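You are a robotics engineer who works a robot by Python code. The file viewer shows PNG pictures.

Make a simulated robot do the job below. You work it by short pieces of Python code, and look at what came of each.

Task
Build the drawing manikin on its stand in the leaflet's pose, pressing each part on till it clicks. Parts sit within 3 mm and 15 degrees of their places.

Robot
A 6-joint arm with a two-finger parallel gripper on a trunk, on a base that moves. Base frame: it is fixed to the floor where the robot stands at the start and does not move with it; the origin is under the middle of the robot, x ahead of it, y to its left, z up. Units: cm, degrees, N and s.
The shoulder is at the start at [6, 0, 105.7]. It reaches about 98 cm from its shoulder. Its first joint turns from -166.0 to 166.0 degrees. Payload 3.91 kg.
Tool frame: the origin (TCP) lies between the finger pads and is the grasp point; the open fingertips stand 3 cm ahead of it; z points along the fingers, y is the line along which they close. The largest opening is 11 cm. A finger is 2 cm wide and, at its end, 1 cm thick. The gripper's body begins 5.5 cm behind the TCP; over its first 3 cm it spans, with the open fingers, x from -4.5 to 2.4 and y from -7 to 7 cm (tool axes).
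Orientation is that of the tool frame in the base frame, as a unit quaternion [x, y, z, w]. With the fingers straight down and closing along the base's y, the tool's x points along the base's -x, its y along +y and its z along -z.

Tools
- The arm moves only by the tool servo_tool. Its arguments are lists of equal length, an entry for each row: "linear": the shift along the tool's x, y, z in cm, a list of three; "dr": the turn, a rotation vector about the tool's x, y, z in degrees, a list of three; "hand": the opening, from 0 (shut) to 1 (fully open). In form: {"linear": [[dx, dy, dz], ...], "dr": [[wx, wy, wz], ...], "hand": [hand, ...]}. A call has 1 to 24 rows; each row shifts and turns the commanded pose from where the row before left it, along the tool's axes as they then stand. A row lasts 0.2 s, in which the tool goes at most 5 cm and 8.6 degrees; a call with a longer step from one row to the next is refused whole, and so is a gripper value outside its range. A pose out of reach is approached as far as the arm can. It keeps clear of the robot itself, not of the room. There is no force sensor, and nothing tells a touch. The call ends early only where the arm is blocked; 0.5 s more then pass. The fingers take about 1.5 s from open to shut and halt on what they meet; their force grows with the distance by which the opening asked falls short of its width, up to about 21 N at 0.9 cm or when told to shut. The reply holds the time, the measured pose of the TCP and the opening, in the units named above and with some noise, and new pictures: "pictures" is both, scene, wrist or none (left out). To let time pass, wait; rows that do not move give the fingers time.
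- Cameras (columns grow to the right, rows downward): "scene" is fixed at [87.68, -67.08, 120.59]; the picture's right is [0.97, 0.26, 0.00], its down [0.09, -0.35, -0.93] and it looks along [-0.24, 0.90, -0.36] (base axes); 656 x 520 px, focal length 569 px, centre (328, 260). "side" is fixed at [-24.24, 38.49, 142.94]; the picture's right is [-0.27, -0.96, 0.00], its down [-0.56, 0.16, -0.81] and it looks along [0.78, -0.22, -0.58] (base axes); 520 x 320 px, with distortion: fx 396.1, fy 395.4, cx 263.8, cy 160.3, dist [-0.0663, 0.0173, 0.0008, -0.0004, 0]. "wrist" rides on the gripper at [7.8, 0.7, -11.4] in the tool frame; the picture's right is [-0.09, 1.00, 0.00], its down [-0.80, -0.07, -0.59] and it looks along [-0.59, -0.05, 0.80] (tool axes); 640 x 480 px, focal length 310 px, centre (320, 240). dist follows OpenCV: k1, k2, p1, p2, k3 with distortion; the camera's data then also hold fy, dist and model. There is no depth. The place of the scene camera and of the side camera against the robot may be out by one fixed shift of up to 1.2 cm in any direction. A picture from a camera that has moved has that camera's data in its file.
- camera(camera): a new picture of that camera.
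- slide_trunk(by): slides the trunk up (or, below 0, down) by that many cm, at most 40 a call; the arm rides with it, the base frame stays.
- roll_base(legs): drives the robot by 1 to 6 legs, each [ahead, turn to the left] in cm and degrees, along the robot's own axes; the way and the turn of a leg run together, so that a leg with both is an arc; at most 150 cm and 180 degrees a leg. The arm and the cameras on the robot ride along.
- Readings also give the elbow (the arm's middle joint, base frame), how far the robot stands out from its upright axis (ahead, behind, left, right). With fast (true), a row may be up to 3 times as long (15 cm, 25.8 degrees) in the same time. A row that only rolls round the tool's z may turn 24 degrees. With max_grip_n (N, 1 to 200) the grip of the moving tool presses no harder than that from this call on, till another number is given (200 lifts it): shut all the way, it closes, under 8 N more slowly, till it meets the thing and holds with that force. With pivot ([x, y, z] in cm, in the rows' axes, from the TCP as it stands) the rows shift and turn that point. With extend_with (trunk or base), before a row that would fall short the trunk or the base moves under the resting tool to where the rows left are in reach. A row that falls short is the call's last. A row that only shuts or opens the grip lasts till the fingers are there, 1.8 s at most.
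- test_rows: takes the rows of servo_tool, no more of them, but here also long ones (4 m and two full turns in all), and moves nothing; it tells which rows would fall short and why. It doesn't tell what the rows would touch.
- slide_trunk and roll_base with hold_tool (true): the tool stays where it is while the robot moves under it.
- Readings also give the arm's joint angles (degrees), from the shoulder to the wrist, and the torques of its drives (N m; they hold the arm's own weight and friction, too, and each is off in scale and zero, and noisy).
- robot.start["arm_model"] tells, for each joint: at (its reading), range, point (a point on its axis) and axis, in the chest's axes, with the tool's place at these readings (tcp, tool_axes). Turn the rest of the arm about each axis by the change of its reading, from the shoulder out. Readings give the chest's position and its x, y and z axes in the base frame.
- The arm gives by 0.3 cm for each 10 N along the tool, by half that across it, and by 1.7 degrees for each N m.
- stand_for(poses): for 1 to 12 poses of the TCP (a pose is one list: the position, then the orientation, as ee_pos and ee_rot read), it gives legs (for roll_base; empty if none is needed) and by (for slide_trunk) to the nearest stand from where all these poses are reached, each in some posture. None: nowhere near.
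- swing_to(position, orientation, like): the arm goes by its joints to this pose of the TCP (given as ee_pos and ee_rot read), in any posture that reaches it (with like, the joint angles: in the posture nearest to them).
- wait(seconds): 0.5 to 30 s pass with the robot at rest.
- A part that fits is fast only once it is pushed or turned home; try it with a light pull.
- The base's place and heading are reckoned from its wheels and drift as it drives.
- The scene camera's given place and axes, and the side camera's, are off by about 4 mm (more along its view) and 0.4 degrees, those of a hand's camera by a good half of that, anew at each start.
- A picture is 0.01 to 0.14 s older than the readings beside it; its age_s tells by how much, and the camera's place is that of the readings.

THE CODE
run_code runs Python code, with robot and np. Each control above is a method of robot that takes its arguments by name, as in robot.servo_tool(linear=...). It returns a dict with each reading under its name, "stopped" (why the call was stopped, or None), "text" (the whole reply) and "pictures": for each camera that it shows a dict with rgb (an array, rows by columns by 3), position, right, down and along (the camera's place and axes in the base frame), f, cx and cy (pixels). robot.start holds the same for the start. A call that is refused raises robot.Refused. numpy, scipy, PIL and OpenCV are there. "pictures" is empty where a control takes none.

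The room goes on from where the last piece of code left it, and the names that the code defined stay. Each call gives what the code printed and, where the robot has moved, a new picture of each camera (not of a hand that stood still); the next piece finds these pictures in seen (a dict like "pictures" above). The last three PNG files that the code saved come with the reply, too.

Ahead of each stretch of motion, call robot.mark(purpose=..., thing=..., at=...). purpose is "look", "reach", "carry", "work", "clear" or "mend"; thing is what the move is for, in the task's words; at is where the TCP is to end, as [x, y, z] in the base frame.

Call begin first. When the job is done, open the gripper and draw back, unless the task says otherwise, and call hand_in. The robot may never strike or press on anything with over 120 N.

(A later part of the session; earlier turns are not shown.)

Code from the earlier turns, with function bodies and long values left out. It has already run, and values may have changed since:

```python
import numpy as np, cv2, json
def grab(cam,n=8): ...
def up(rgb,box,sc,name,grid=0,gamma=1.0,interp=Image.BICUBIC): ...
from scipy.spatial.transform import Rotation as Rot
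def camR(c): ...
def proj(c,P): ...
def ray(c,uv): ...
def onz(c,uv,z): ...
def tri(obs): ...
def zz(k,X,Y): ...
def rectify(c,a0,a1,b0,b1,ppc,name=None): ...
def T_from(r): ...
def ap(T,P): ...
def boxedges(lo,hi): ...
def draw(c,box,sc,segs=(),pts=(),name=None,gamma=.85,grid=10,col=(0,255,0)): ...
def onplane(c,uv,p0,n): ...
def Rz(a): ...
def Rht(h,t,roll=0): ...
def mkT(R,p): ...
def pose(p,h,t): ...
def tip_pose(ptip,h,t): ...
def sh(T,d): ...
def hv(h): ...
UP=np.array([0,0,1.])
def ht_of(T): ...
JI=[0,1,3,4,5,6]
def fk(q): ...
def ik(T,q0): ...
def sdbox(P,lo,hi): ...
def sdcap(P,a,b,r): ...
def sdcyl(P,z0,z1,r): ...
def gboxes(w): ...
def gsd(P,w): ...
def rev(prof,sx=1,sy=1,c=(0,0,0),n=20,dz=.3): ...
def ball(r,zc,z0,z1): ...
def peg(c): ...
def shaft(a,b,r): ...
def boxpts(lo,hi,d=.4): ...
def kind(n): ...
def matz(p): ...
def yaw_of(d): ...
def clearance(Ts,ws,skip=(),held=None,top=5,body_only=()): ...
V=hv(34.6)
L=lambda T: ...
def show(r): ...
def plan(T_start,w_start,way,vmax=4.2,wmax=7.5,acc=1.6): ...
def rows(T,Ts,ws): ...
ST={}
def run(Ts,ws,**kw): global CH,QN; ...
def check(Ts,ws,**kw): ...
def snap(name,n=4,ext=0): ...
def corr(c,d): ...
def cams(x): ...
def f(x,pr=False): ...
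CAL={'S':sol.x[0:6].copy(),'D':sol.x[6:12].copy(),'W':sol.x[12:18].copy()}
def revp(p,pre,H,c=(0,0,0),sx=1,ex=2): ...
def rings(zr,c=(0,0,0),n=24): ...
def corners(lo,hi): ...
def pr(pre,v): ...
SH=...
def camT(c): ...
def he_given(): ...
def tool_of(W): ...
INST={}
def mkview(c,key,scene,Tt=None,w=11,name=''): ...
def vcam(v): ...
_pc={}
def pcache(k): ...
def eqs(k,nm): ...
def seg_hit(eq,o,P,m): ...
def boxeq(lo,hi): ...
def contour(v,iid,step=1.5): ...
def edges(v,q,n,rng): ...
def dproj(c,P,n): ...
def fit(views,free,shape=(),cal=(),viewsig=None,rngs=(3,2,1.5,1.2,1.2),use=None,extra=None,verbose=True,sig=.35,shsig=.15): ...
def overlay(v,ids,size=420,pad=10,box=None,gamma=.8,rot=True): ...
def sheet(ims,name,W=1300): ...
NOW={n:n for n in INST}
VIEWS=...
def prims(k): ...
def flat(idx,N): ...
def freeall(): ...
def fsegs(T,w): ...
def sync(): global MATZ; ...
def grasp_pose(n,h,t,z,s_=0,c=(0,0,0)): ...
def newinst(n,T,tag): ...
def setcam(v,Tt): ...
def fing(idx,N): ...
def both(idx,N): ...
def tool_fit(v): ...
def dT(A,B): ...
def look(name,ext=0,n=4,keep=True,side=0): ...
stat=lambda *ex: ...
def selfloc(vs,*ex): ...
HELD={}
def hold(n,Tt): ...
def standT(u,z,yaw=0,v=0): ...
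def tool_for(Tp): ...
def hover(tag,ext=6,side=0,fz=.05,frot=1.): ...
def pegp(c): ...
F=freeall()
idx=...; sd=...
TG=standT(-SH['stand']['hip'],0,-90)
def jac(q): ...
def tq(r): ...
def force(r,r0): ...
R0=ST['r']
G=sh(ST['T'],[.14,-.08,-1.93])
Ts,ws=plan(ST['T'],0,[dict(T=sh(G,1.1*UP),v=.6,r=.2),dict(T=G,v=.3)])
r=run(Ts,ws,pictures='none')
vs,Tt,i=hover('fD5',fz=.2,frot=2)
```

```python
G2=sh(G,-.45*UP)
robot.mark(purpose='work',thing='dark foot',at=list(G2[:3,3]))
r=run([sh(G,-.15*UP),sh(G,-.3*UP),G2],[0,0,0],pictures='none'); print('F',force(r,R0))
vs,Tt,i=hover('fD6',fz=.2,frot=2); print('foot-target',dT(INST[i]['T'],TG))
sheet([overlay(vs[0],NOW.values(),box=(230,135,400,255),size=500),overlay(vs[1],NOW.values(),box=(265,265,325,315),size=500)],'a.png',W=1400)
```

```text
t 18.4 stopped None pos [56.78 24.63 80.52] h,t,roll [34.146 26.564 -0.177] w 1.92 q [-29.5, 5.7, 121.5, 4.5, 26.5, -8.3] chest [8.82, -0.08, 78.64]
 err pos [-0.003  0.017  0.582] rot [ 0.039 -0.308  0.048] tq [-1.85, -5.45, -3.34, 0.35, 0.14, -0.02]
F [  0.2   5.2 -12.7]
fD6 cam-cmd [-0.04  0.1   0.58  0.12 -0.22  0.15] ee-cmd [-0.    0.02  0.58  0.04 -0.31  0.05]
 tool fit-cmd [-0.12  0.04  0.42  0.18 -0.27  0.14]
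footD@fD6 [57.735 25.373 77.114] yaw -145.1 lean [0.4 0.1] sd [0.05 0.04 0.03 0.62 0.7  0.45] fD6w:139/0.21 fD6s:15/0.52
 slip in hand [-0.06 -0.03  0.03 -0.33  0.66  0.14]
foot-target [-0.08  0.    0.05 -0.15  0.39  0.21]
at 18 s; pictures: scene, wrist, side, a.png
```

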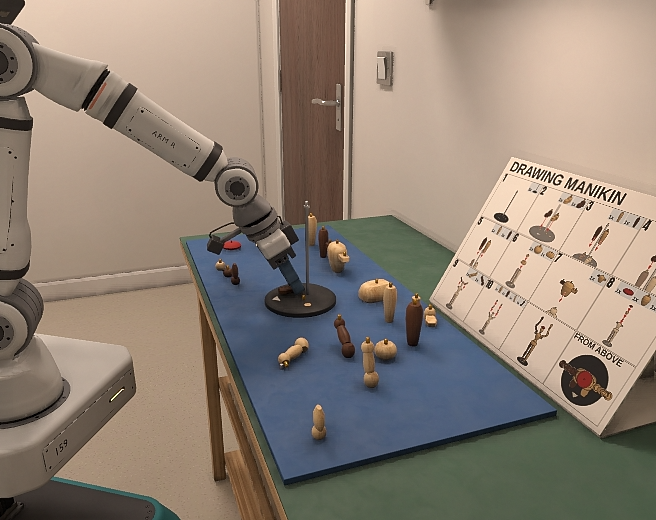

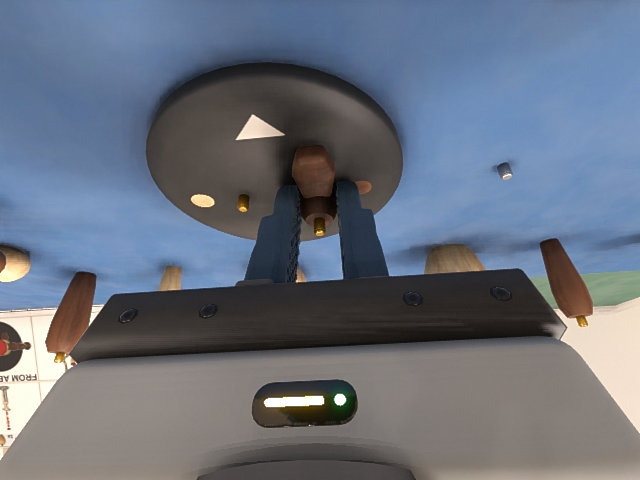

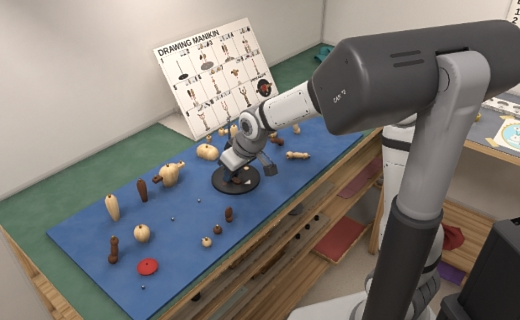

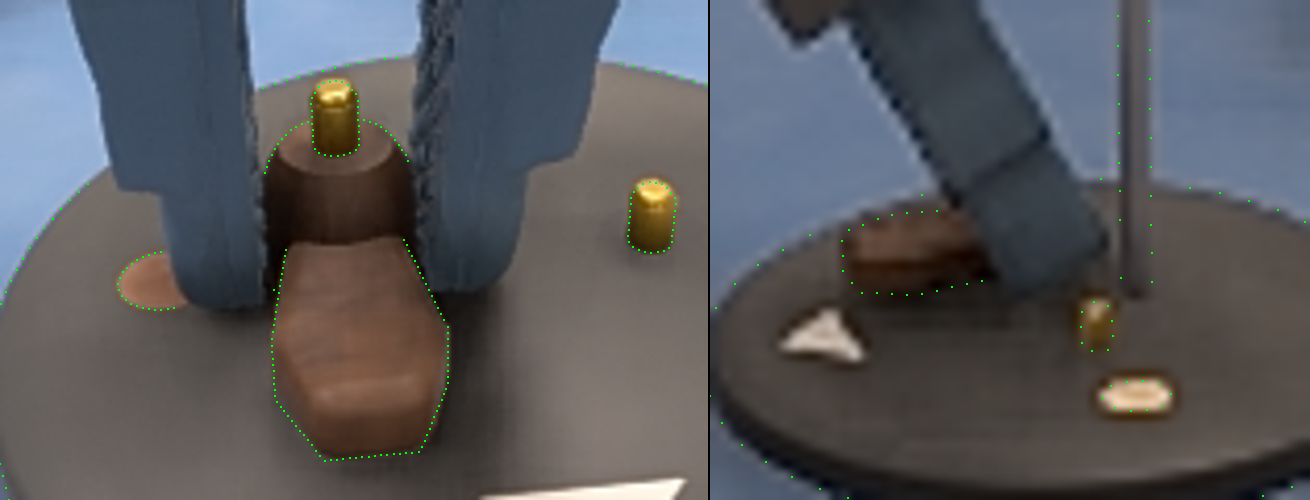

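```python
G3=sh(G,.3*UP)
robot.mark(purpose='work',thing='dark foot',at=list(G3[:3,3]))
r=run([sh(G,-.15*UP),sh(G,.1*UP),G3],[0,0,0],pictures='none'); print('F',force(r,R0))
vs,Tt,i=hover('fD7',fz=.2,frot=2); print('foot-target',dT(INST[i]['T'],TG))
sheet([overlay(vs[0],NOW.values(),box=(230,135,400,255),size=400),overlay(vs[1],NOW.values(),box=(265,265,325,315),size=400)],'a.png',W=1400)
```

```text
t 19.5 stopped None pos [56.88 24.54 80.63] h,t,roll [34.276 26.138  0.044] w 1.92 q [-29.4, 5.5, 121.1, 4.4, 27.4, -8.2] chest [8.87, -0.04, 78.62]
 err pos [ 0.097 -0.073 -0.058] rot [-0.018  0.169  0.178] tq [0.34, -12.5, -7.8, 0.16, -0.66, -0.07]
F [-0.6 -0.2  1.4]
fD7 cam-cmd [ 0.07 -0.01  0.09 -0.07  0.08  0.18] ee-cmd [ 0.1  -0.07 -0.06 -0.02  0.17  0.18]
 tool fit-cmd [-0.1   0.04 -0.12 -0.05  0.01  0.16]
footD@fD7 [57.709 25.344 77.335] yaw -145.1 lean [0.4 0.3] sd [0.05 0.03 0.03 0.61 0.67 0.46] fD7w:134/0.17 fD7s:12/0.24
 slip in hand [-0.09 -0.05  0.05 -0.21  0.44  0.06]
foot-target [-0.1  -0.02  0.27 -0.25  0.45  0.16]
at 19 s; pictures: scene, wrist, side, a.png
```

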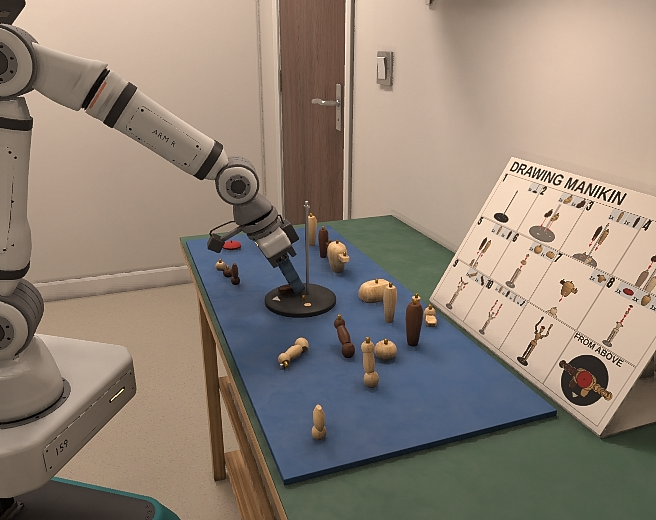

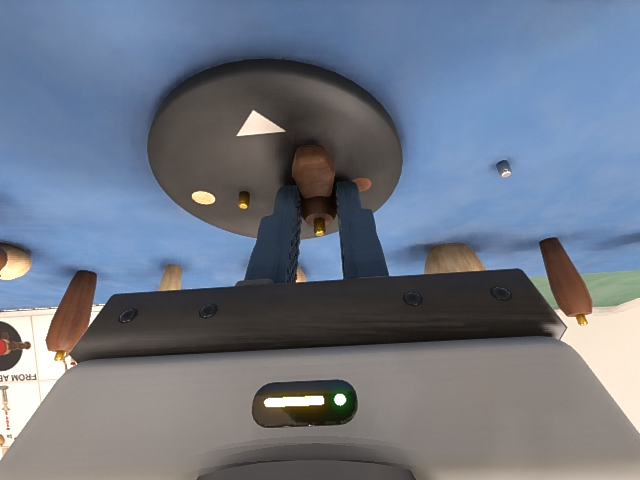

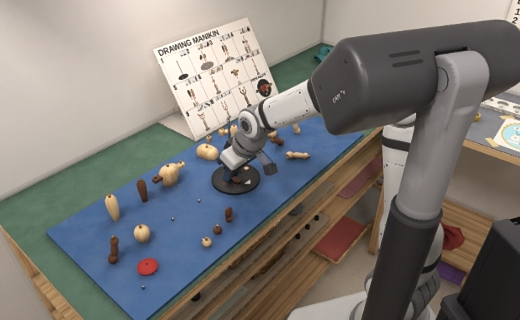

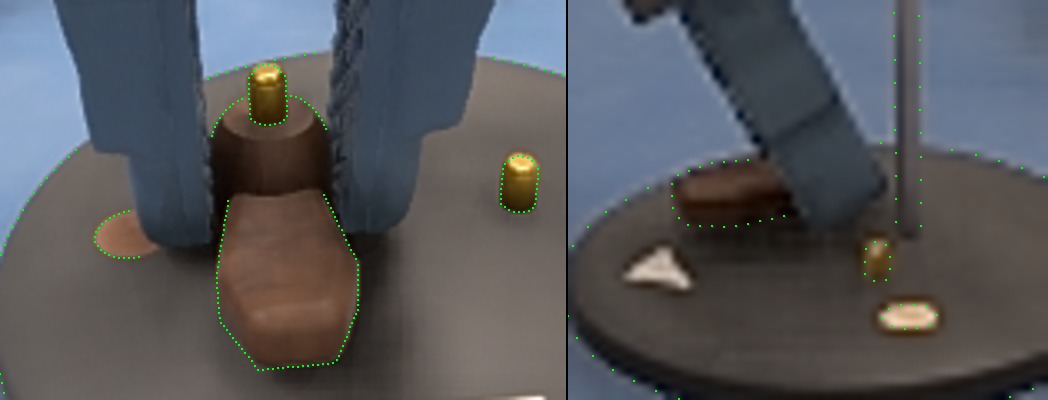

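```python
G=sh(G,[.04,0,0]); G2=sh(G,-.8*UP)
zs=[.7,1.15,1.15,.8,.45,.15,-.1,-.35,-.6,-.8,-.8]
robot.mark(purpose='work',thing='dark foot',at=list(G2[:3,3]))
r=run([sh(G,z*UP) for z in zs],[0]*len(zs),pictures='none'); print('F',force(r,R0))
vs,Tt,i=hover('fD8',fz=.2,frot=2); print('foot-target',dT(INST[i]['T'],TG))
sheet([overlay(vs[0],NOW.values(),box=(230,135,400,255),size=400),overlay(vs[1],NOW.values(),box=(265,265,325,315),size=400)],'a.png',W=1400)
```

```text
t 21.8 stopped None pos [56.73 24.59 80.35] h,t,roll [34.057 26.711 -0.077] w 1.92 q [-29.4, 5.7, 121.6, 4.8, 26.1, -8.6] chest [8.76, -0.02, 78.57]
 err pos [-0.093 -0.023  0.762] rot [ 0.203 -0.374 -0.041] tq [0.15, -2.45, -0.31, 0.1, 0.79, -0.11]
F [  1.3   1.3 -19.2]
fD8 cam-cmd [-0.15  0.06  0.93  0.32 -0.54  0.14] ee-cmd [-0.09 -0.02  0.76  0.2  -0.37 -0.04]
 tool fit-cmd [-0.13  0.06  0.76  0.32 -0.49  0.13]
footD@fD8 [57.82  25.406 77.202] yaw -145.0 lean [2.4 2.7] sd [0.07 0.04 0.04 0.79 1.05 0.51] fD8w:99/0.21 fD8s:11/0.74
 slip in hand [-0.02 -0.02  0.12 -2.99  2.87  0.17]
foot-target [ 0.01  0.04  0.14 -2.66  2.38  0.25]
at 22 s; pictures: scene, wrist, side, a.png
```

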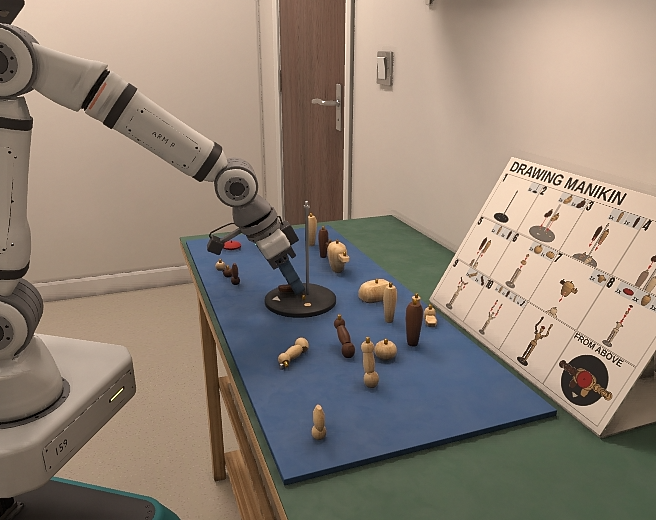

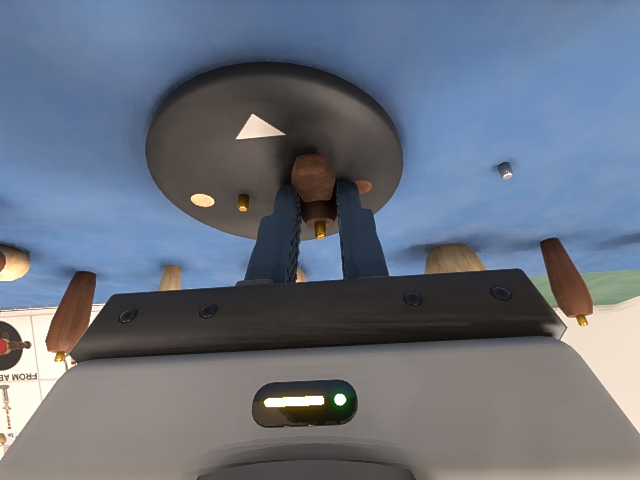

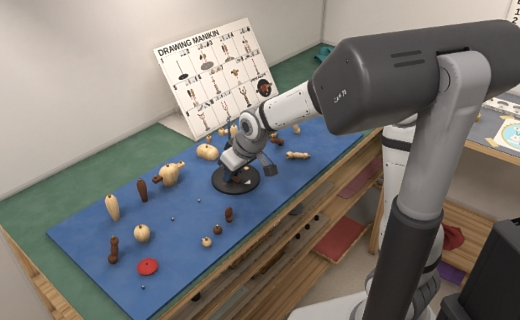

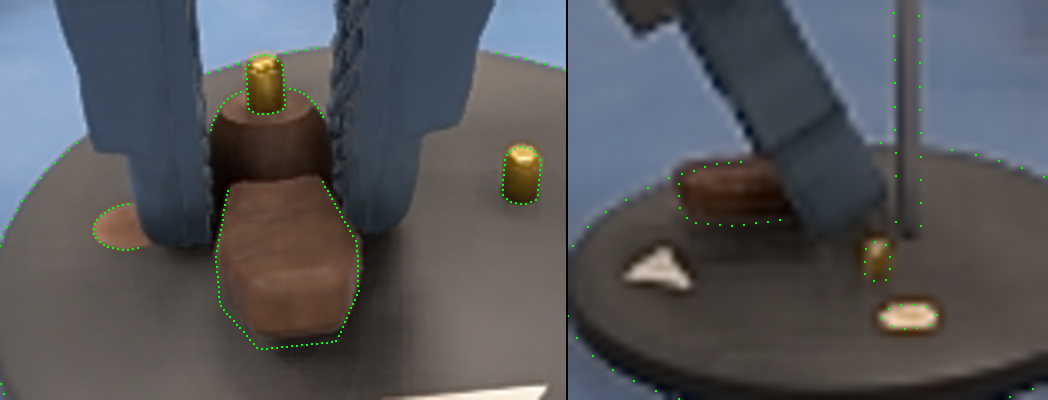

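```python
Tf=INST[i]['T']; INST[i]['T']=Tf@mkT(Rot.from_euler('y',-4,degrees=True).as_matrix(),[0,0,0])
vd=mkview(grab('side',6)[0],'D',NOW,Tt,1.92,'d')
fit(vs,{i:dict(x=.3,y=.3,z=.3,rx=8,ry=8,rz=5)},rngs=(4,3,2,1.5,1.2))
D=np.linalg.inv(TG)@INST[i]['T']; print('foot in its seat frame',D[:3,3],Rot.from_matrix(D[:3,:3]).as_rotvec(degrees=True))
for v in VIEWS[-8::2]:
    T=tool_fit(v); print(v['name'],'finger corner over plate',ap(T,[[1,1,3],[1,-1,3]])[:,2]-TG[2,3])
sheet([overlay(vs[0],NOW.values(),box=(270,135,365,250),size=650),draw(vcam(vs[1]),(270,270,315,305),18,fsegs(Tt,1.92),gamma=.6,grid=0)],'a.png',W=1400)
```

```text
footD@fD8 [57.688 25.326 77.229] yaw -144.6 lean [5.8 4.8] sd [0.06 0.04 0.03 0.61 0.63 0.42] fD8w:120/0.16 fD8s:17/0.25
foot in its seat frame [ 0.126 -0.035  0.167] [ 0.576 -7.508  0.707]
fD5w finger corner over plate [0.332 0.34 ]
fD6w finger corner over plate [0.167 0.168]
fD7w finger corner over plate [0.369 0.371]
fD8w finger corner over plate [0.163 0.164]
at 22 s; pictures: a.png
```

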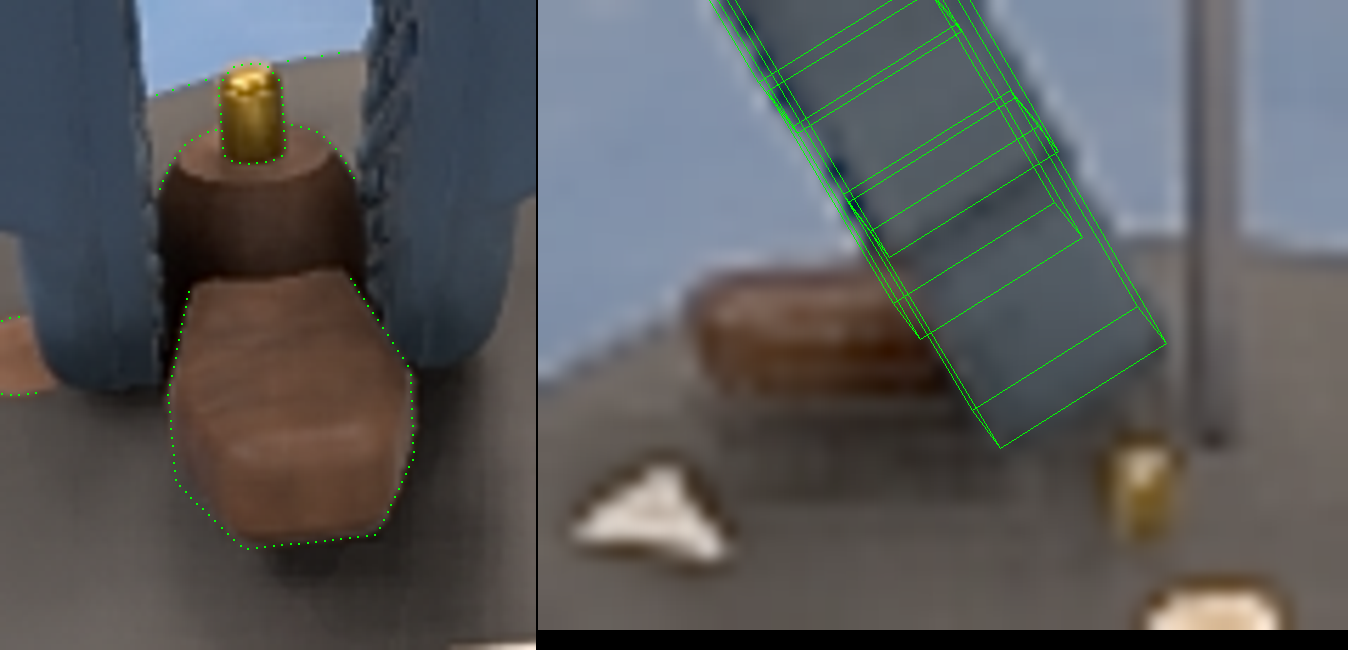

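```python
robot.mark(purpose='mend',thing='dark foot',at=list(sh(G,.68*UP)[:3,3]))
r=run([sh(G,z*UP) for z in(-.3,.1,.1,.4,.68,.68)],[0,0,2.5,2.5,2.5,0],pictures='none'); R0=r
vs,Tt,i=hover('fD9',fz=.4,frot=4); print('foot-target',dT(INST[i]['T'],TG))
sheet([overlay(vs[0],NOW.values(),box=(230,125,400,245),size=400),overlay(vs[1],NOW.values(),box=(265,265,325,315),size=400)],'a.png',W=1400)
```

```text
t 24.0 stopped None pos [56.79 24.54 81.23] h,t,roll [34.261 26.351 -0.022] w 1.88 q [-29.4, 5.2, 120.7, 4.4, 27.9, -8.1] chest [8.83, -0.04, 78.69]
 err pos [-0.033 -0.073  0.162] rot [ 0.048 -0.045  0.162] tq [0.27, -11.82, -7.35, 0.12, -0.66, -0.04]
fD9 cam-cmd [-0.02 -0.02 -0.01  0.08 -0.03  0.07] ee-cmd [-0.03 -0.07  0.16  0.05 -0.04  0.16]
 tool fit-cmd [-0.1   0.09 -0.03  0.1  -0.13  0.13]
footD@fD9 [57.809 25.345 77.989] yaw -144.5 lean [-1.7 -0.1] sd [0.09 0.06 0.05 1.61 1.83 1.48] fD9w:42/0.42 fD9s:10/0.35
 slip in hand [-0.04 -0.1   0.22  0.01 -1.57  0.65]
foot-target [-0.   -0.02  0.93  0.11 -1.7   0.71]
at 24 s; pictures: scene, wrist, side, a.png
```

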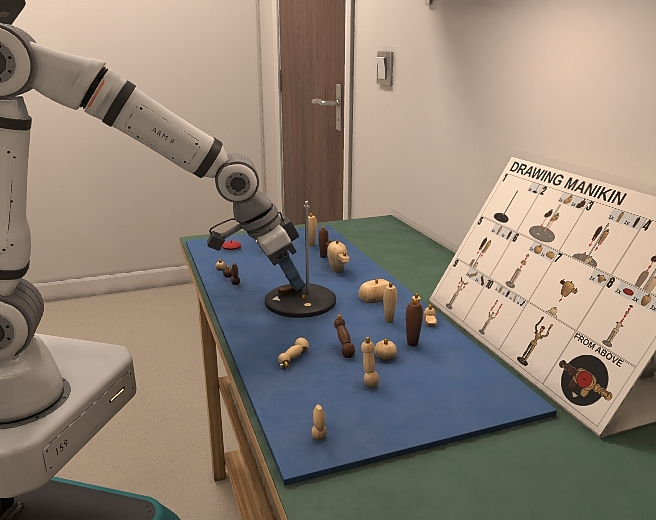

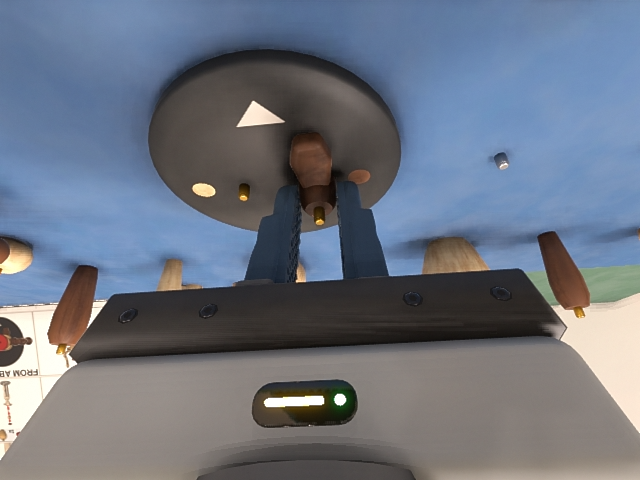

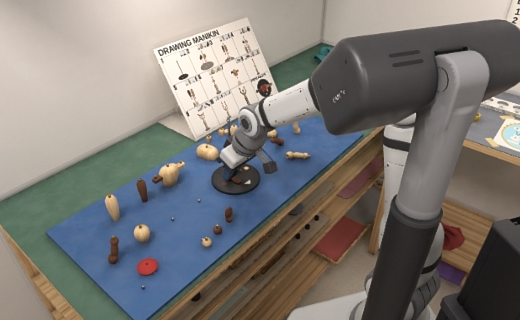

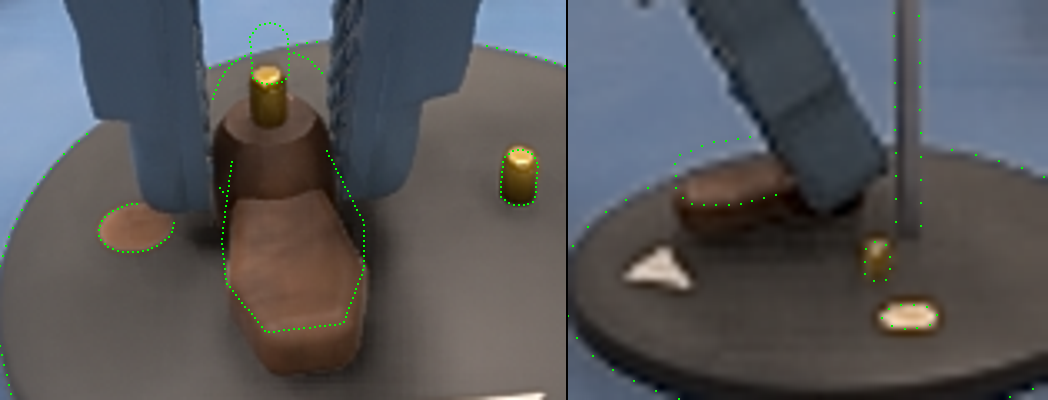

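```python
def seat(i,TG,tag=''):
    D=np.linalg.inv(TG)@INST[i]['T']; print(' %s in its seat frame'%i,D[:3,3].round(2),Rot.from_matrix(D[:3,:3]).as_rotvec(degrees=True).round(1)); return D
INST[i]['T']=sh(TG,.15*UP)
fit(vs,{i:dict(x=.3,y=.3,z=.3,rx=8,ry=8,rz=5)},rngs=(4,3,2,1.5,1.2)); seat(i,TG)
print(np.linalg.inv(Tt)@INST[i]['T'])
sheet([overlay(vs[0],NOW.values(),box=(230,125,400,245),size=400),overlay(vs[1],NOW.values(),box=(265,265,325,315),size=400)],'a.png',W=1400)
```

```text
footD@fD9 [57.684 25.323 77.276] yaw -142.8 lean [-1.2  0.3] sd [0.06 0.04 0.03 0.71 0.85 0.5 ] fD9w:135/0.16 fD9s:15/0.57
 footD@fD9 in its seat frame [ 0.13 -0.04  0.21] [0.9 0.8 2.5]
[[ 0.9   -0.054 -0.432  0.654]
 [-0.053 -0.999  0.015 -0.021]
 [-0.432  0.009 -0.902  3.883]
 [ 0.     0.     0.     1.   ]]
at 24 s; pictures: a.png
```

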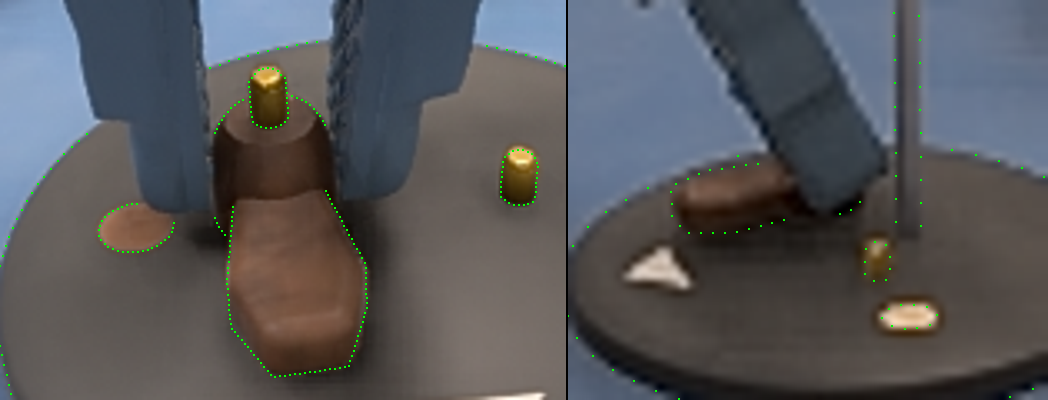

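```python
hold('footD',Tt); G=sh(ST['T'],-.21*UP)
robot.mark(purpose='work',thing='dark foot',at=list(sh(G,-.5*UP)[:3,3]))
r=run([sh(G,z*UP) for z in(0,-.25,-.5,-.5)],[0]*4,pictures='none'); print('F',force(r,R0))
def hover(tag,ext=6,side=0,fz=.05,frot=1.,init=None,fxy=.15):
    n=HELD['n']; i=newinst(n,ST['T']@HELD['T'],tag); vs=look(tag,ext,side=side); INST[i]['T']=vs[0]['Tt']@HELD['T']
    Tt=selfloc(vs,n); A=Tt@HELD['T']; INST[i]['T']=A.copy() if init is None else init.copy()
    F=dict(x=fxy,y=fxy,z=fz,rx=frot,ry=frot)
    if INST[i]['k'] in('foot','pelvis','chest','uarm','farm','hand'): F['rz']=3
    fit(vs,{i:F},rngs=(4,3,2,1.5,1.2)); print(' slip in hand',dT(INST[i]['T'],A))
    return vs,Tt,i
vs,Tt,i=hover('fD10',fz=.3,frot=5); seat(i,TG)
print('finger corner over plate',ap(Tt,[[1,1,3],[1,-1,3]])[:,2]-TG[2,3])
sheet([overlay(vs[0],NOW.values(),box=(230,125,400,245),size=400),overlay(vs[1],NOW.values(),box=(265,265,325,315),size=400)],'a.png',W=1400)
```

```text
t 25.0 stopped None pos [56.86 24.54 80.82] h,t,roll [34.049 26.818 -0.11 ] w 1.9 q [-29.4, 5.4, 121.1, 4.6, 26.9, -8.3] chest [8.78, -0.06, 78.7]
 err pos [ 0.037 -0.073  0.462] rot [ 0.236 -0.481 -0.049] tq [0.51, -6.79, -3.59, 0.14, -0.05, -0.11]
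F [  1.4   0.5 -10.5]
fD10 cam-cmd [ 0.11  0.06  0.59  0.34 -0.47  0.1 ] ee-cmd [ 0.04 -0.07  0.46  0.24 -0.48 -0.05]
 tool fit-cmd [-0.06  0.06  0.44  0.34 -0.5   0.07]
footD@fD10 [57.67  25.292 77.143] yaw -142.8 lean [1.5 0.7] sd [0.05 0.04 0.03 0.65 0.72 0.43] fD10w:135/0.20 fD10s:15/0.54
 slip in hand [-0.07 -0.02  0.1  -0.65  3.06  0.03]
 footD@fD10 in its seat frame [ 0.16 -0.02  0.08] [-0.3 -1.6  2.5]
finger corner over plate [0.61  0.611]
at 25 s; pictures: scene, wrist, side, a.png
```

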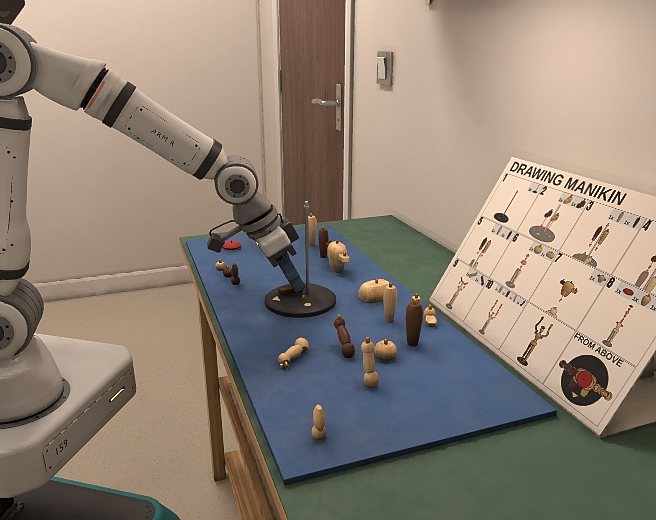

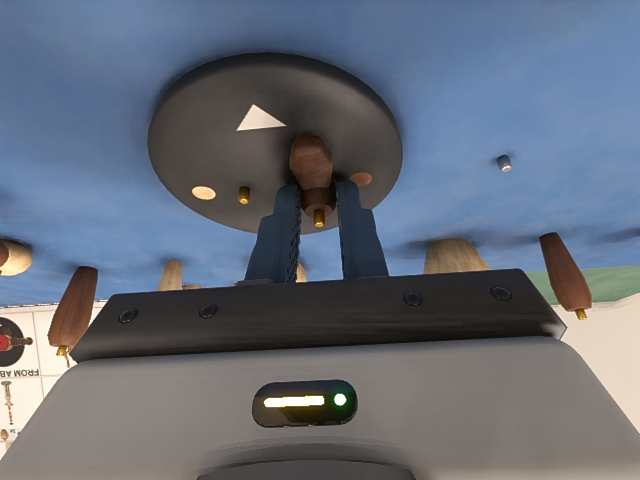

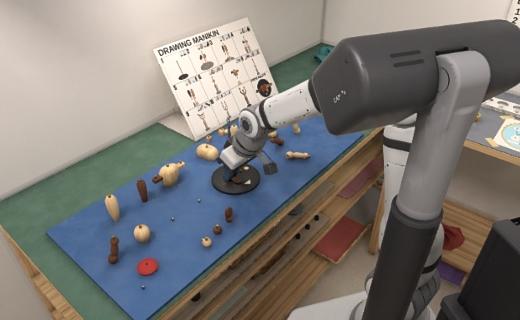

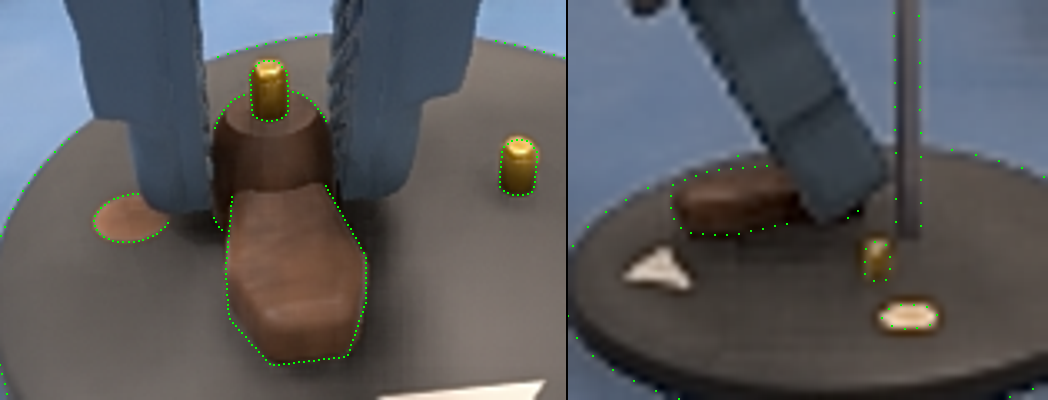

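```python
robot.mark(purpose='work',thing='dark foot',at=list(sh(G,-.9*UP)[:3,3]))
r=run([sh(G,z*UP) for z in(-.7,-.9,-.9)],[0]*3,pictures='none'); print('F',force(r,R0))
vs,Tt,i=hover('fD11',fz=.3,frot=5,init=INST[i]['T']); seat(i,TG)
print('finger corner over plate',ap(Tt,[[1,1,3],[1,-1,3]])[:,2]-TG[2,3])
sheet([overlay(vs[0],NOW.values(),box=(230,125,400,245),size=400),overlay(vs[1],NOW.values(),box=(265,265,325,315),size=400)],'a.png',W=1400)
```

```text
t 25.9 stopped None pos [56.8  24.51 80.58] h,t,roll [34.075 26.851 -0.003] w 1.92 q [-29.4, 5.7, 121.4, 4.7, 26.2, -8.5] chest [8.79, -0.05, 78.69]
 err pos [-0.023 -0.103  0.622] rot [ 0.343 -0.448 -0.024] tq [0.25, -7.2, -3.85, 0.01, 0.11, -0.05]
F [ 0.7  0.4 -9.3]
fD11 cam-cmd [ 0.07 -0.06  0.56  0.25 -0.36 -0.01] ee-cmd [-0.02 -0.1   0.62  0.34 -0.45 -0.02]
 tool fit-cmd [-0.05  0.07  0.46  0.36 -0.49  0.07]
footD@fD11 [57.643 25.281 77.159] yaw -142.6 lean [1.8 0.6] sd [0.06 0.04 0.03 0.64 0.77 0.44] fD11w:135/0.18 fD11s:13/0.52
 slip in hand [-0.12 -0.05  0.5  -0.55  3.32  0.17]
 footD@fD11 in its seat frame [ 0.19 -0.02  0.1 ] [-0.6 -1.8  2.6]
finger corner over plate [0.232 0.232]
at 26 s; pictures: scene, wrist, side, a.png
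```

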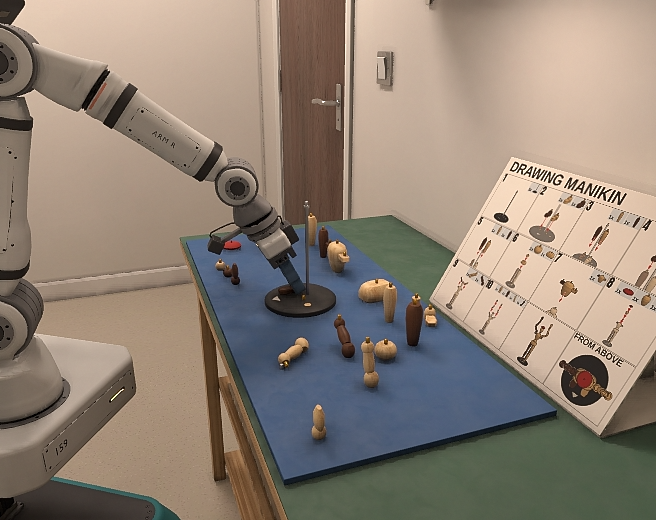

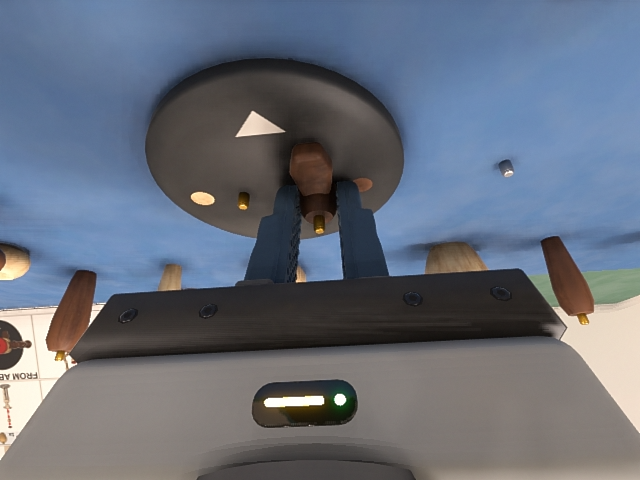

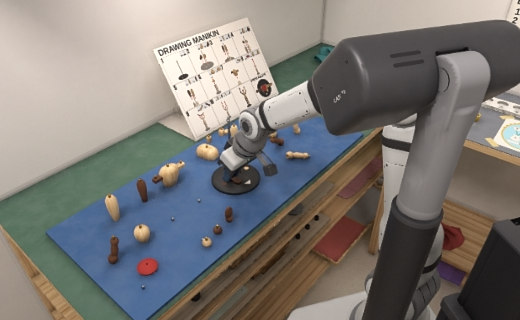

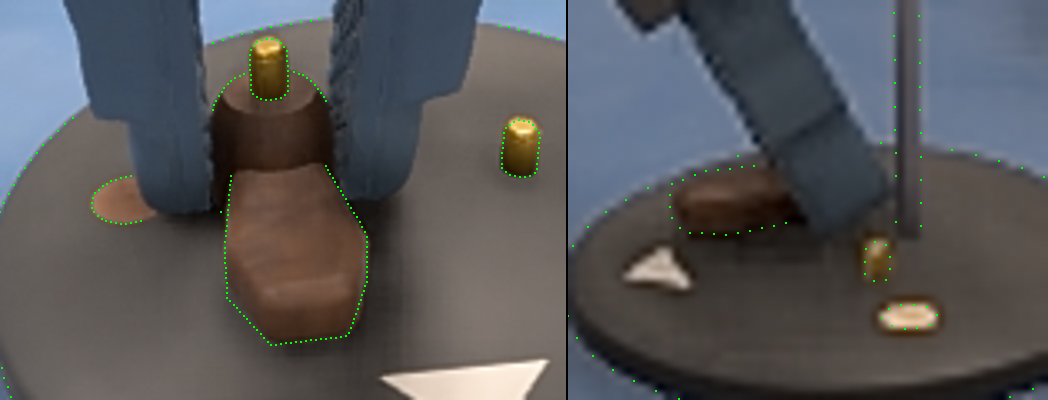

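```python
hold('footD',Tt); G=sh(ST['T'],.5*UP); I0=INST[i]['T'].copy()
robot.mark(purpose='work',thing='dark foot',at=list(sh(G,.3*UP)[:3,3]))
r=run([sh(G,z*UP) for z in(-.2,.1,.3)],[0]*3,pictures='none'); print('F',force(r,R0))
vs,Tt,i=hover('fD12',fz=.3,frot=5,init=I0); seat(i,TG)
print('finger corner over plate',ap(Tt,[[1,1,3],[1,-1,3]])[:,2]-TG[2,3])
sheet([overlay(vs[0],NOW.values(),box=(230,125,400,245),size=400),overlay(vs[1],NOW.values(),box=(265,265,325,315),size=400)],'a.png',W=1400)
```

```text
t 26.7 stopped None pos [56.81 24.52 80.6 ] h,t,roll [34.154 26.359  0.003] w 1.9 q [-29.4, 5.7, 121.2, 4.4, 27.0, -8.2] chest [8.87, -0.02, 78.67]
 err pos [-0.013 -0.093 -0.158] rot [ 0.073 -0.037  0.056] tq [-0.15, -14.48, -9.28, 0.14, -0.73, -0.04]
F [-1.5 -0.   6. ]
fD12 cam-cmd [-0.04  0.08 -0.31  0.13 -0.06  0.03] ee-cmd [-0.01 -0.09 -0.16  0.07 -0.04  0.06]
 tool fit-cmd [-0.03  0.09 -0.37  0.1  -0.15  0.06]
footD@fD12 [57.62  25.267 77.173] yaw -142.7 lean [2.  0.8] sd [0.06 0.04 0.03 0.63 0.78 0.45] fD12w:136/0.21 fD12s:15/0.43
 slip in hand [-0.02 -0.01  0.05  0.05 -0.09 -0.06]
 footD@fD12 in its seat frame [ 0.22 -0.03  0.11] [-0.6 -2.1  2.6]
finger corner over plate [0.198 0.199]
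at 27 s; pictures: scene, wrist, side, a.png
```

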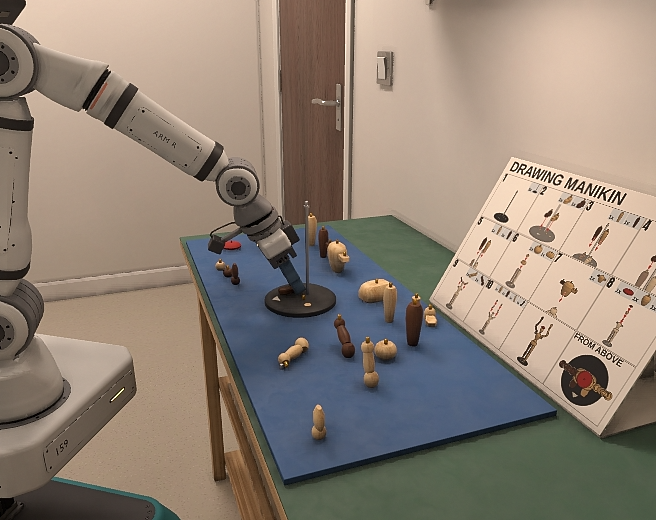

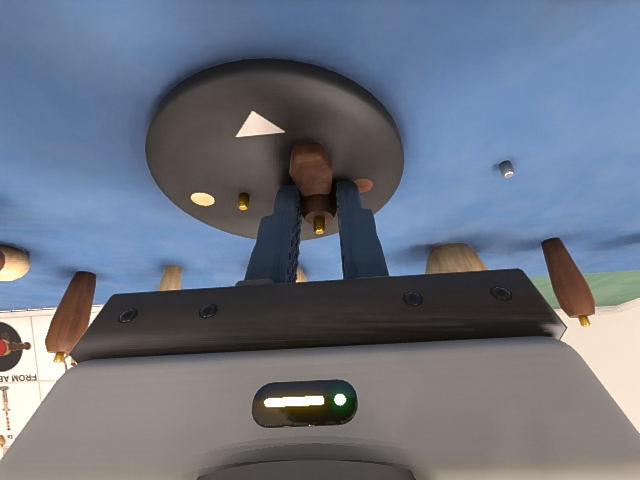

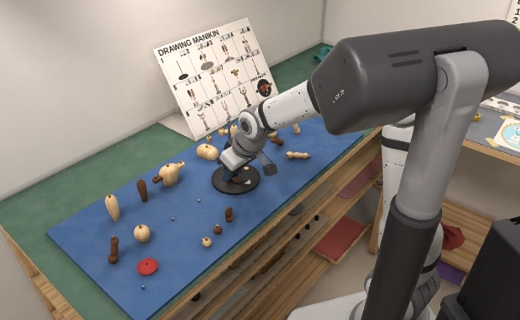

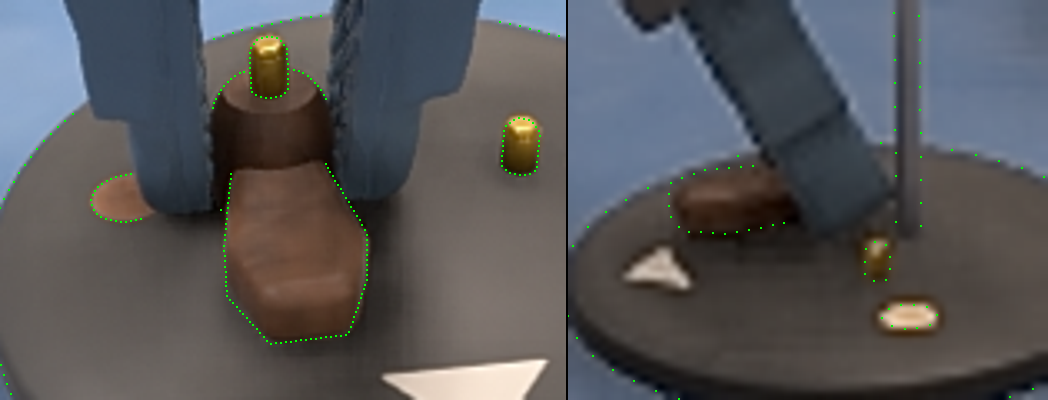

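```python
def placed(n,T):
    i=newinst(n,T,'on'); HELD.clear(); sync(); return i
placed('footD',TG@mkT(Rz(2.5),[0,0,0]))
hL=yaw_of(INST['footL']['T'][:3,0])+180
GP=grasp_pose('footL',hL,26,.9,.03)
A=G.copy()
pre=[sh(A,.1*UP),A,A]; prew=[0,0,2.6]
T_s=ST['T']
Ts,ws=plan(A,2.6,[dict(T=sh(A,3.5*UP-1.2*V),w=2.7,r=1.5,v=1.5),dict(T=pose([58.5,13,91],50,26),w=3.6,r=6),dict(T=pose([78,15.5,91],92,26),w=3.6,r=6),dict(T=sh(GP,3*UP),w=3.6,v=2.5)])
check(pre+Ts,[1.9,1.9,2.6]+ws,top=7)
print(clearance([GP],[3.2],top=7))
```

```text
21 rows; ik err 0.00 qend [-11.  52.  43.  26.  86. -93.] max dq [ 6.  7. 10.  6.  6. 14.] J6 range 27.0 86.0
 clear(42): footD -0.10 tip+@0; rod 0.16 tip-@1; base 0.26 tip+@2; shinL 1.59 tip+@36; mat 1.66 tip+@2; footL 1.99 tip-@41; leaflet 3.53 tip-@41
mat 0.46 tip+@0; footL 0.62 tip-@0; shinL 2.11 rail@0; leaflet 2.23 tip-@0; thighD 2.74 house@0; neck 3.31 tip+@0; pelvis 7.42 tip+@0
at 27 s; pictures: none, as the robot has not moved
```

```python
robot.mark(purpose='clear',thing='dark foot',at=list(Ts[3][:3,3]))
robot.mark(purpose='reach',thing='light foot',at=list(GP[:3,3]))
r=run(pre+Ts,prew+ws,pictures='none')
def prepick(n,tag,ext=6,side=0,F=None):
    vs=look(tag,ext,side=side); Tt=selfloc(vs,n); i=NOW[n]; A=INST[i]['T'].copy()
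    if F is None:
        F=dict(x=.3,y=.3)
        if INST[i]['k'] in('foot','pelvis','chest','uarm','farm','hand'): F['rz']=5
    fit(vs,{i:F},rngs=(4,2,1.5,1.2)); print(' moved',dT(INST[i]['T'],A)); return vs,Tt,i
vs,Tt,i=prepick('footL','fL1')
sheet([overlay(vs[0],NOW.values(),box=(150,60,550,290),size=460),overlay(vs[1],NOW.values(),box=(260,270,340,320),size=300)],'a.png')
```

```text
t 31.6 stopped None pos [82.77 21.96 82.24] h,t,roll [101.627  26.218   0.209] w 3.59 q [-10.6, 51.8, 43.4, 26.2, 85.9, -93.2] chest [8.85, -0.04, 78.69]
 err pos [-0.107  0.012 -0.022] rot [ 0.171  0.248 -0.021] tq [-0.07, -27.54, -7.89, 0.49, -0.3, 0.0]
fL1 cam-cmd [-0.22  0.16  0.01  0.15  0.33  0.13] ee-cmd [-0.11  0.01 -0.02  0.17  0.25 -0.02]
 tool fit-cmd [-0.04  0.11 -0.03  0.28  0.23  0.08]
footL [82.589 23.17  75.666] yaw -78.8 lean [0. 0.] sd [0.01 0.01 0.24] fL1w:171/0.17 fL1s:39/0.15
 moved [-0.03 -0.04  0.    0.    0.   -0.43]
at 32 s; pictures: scene, wrist, side, a.png
```

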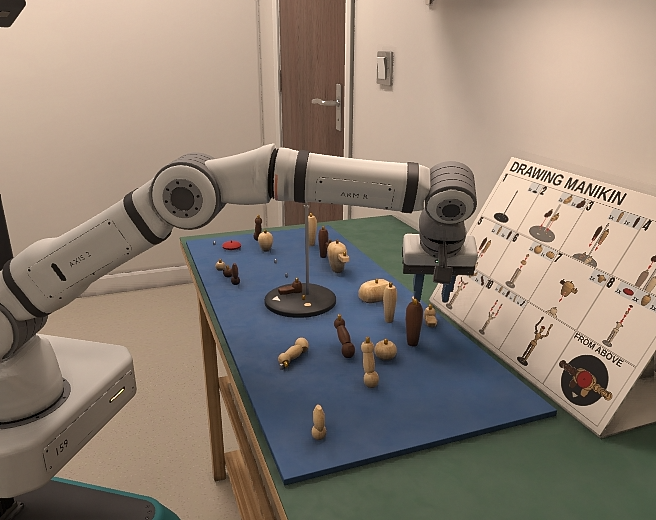

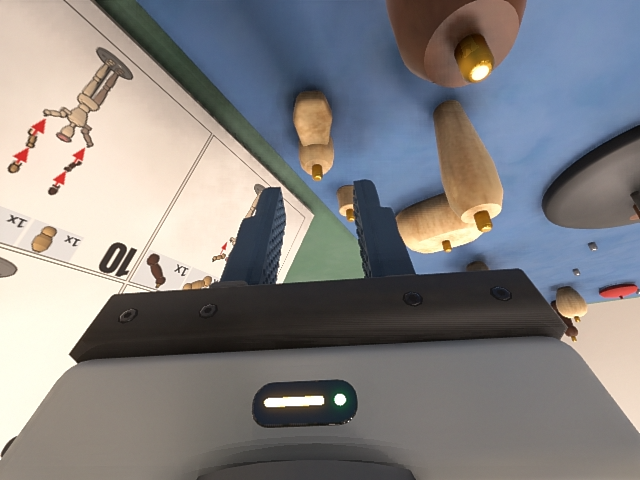

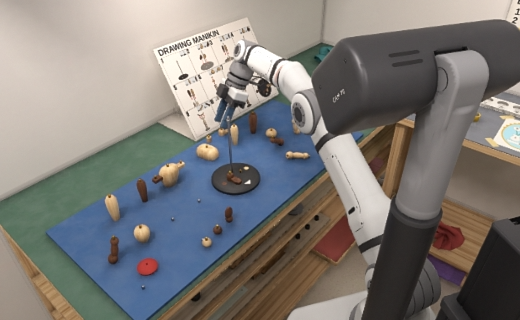

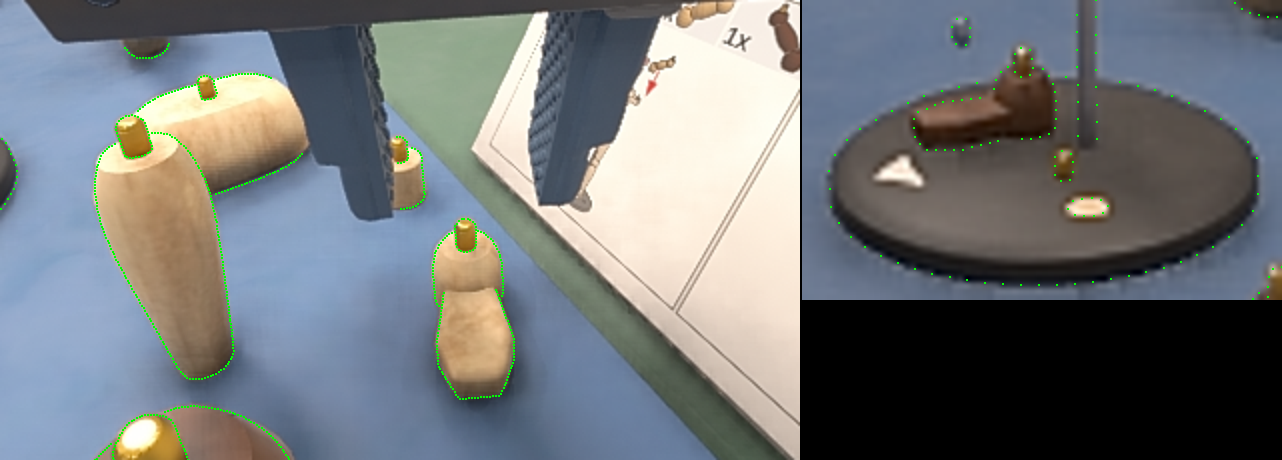

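```python
rectify(vcam(vs[0]),8,22,0,11,80,'b.png')
hL=yaw_of(INST['footL']['T'][:3,0])+180
GP=sh(grasp_pose('footL',hL,26,.9,.03),-.6*(Tt[:3,3]-ST['T'][:3,3]))
Ts,ws=plan(ST['T'],3.6,[dict(T=GP,w=3.2,v=1.2)])
robot.mark(purpose='reach',thing='light foot',at=list(GP[:3,3]))
r=run(Ts+[GP],ws+[0],pictures='none')
def gripped(n,tag,ext=6,F=None):
    A=INST[NOW[n]]['T'].copy(); i=newinst(n,A,tag); vs=look(tag,ext); Tt=selfloc(vs,n)
    if F is None:
        F=dict(x=.15,y=.15,z=.01,rx=1,ry=1)
        if INST[i]['k'] in('foot','pelvis','chest','uarm','farm','hand'): F['rz']=5
    fit(vs,{i:F},rngs=(3,2,1.5,1.2)); hold(n,Tt); print(' moved by grip',dT(INST[i]['T'],A),'in tool',HELD['T'][:3,3],'axis',HELD['T'][:3,2]); return vs,Tt,i
vs,Tt,i=gripped('footL','fL2')
sheet([overlay(vs[0],NOW.values(),box=(230,125,400,245),size=400),overlay(vs[1],[i],size=400)],'a.png')
```

```text
t 33.5 stopped None pos [82.8  21.89 79.53] h,t,roll [100.994  26.081  -0.381] w 1.9 q [-10.5, 51.5, 48.5, 26.5, 81.0, -95.0] chest [8.83, -0.04, 78.69]
 err pos [-0.064  0.046  0.247] rot [ 0.153 -0.358 -0.222] tq [0.35, -25.8, -7.65, 0.45, -0.23, -0.06]
fL2 cam-cmd [-0.25  0.22  0.12  0.17 -0.18  0.07] ee-cmd [-0.06  0.05  0.25  0.15 -0.36 -0.22]
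 tool fit-cmd [-0.    0.07  0.03  0.18 -0.16 -0.16]
footL@fL2 [82.63  23.114 75.667] yaw -78.6 lean [0.4 0.2] sd [0.02 0.03 0.01 0.54 0.54 0.4 ] fL2w:136/0.15 fL2s:15/0.32
 moved by grip [ 0.04 -0.06  0.   -0.21  0.44  0.14] in tool [0.51  0.009 3.814] axis [-0.443 -0.012 -0.897]
at 34 s; pictures: scene, wrist, side, b.png, a.png
```

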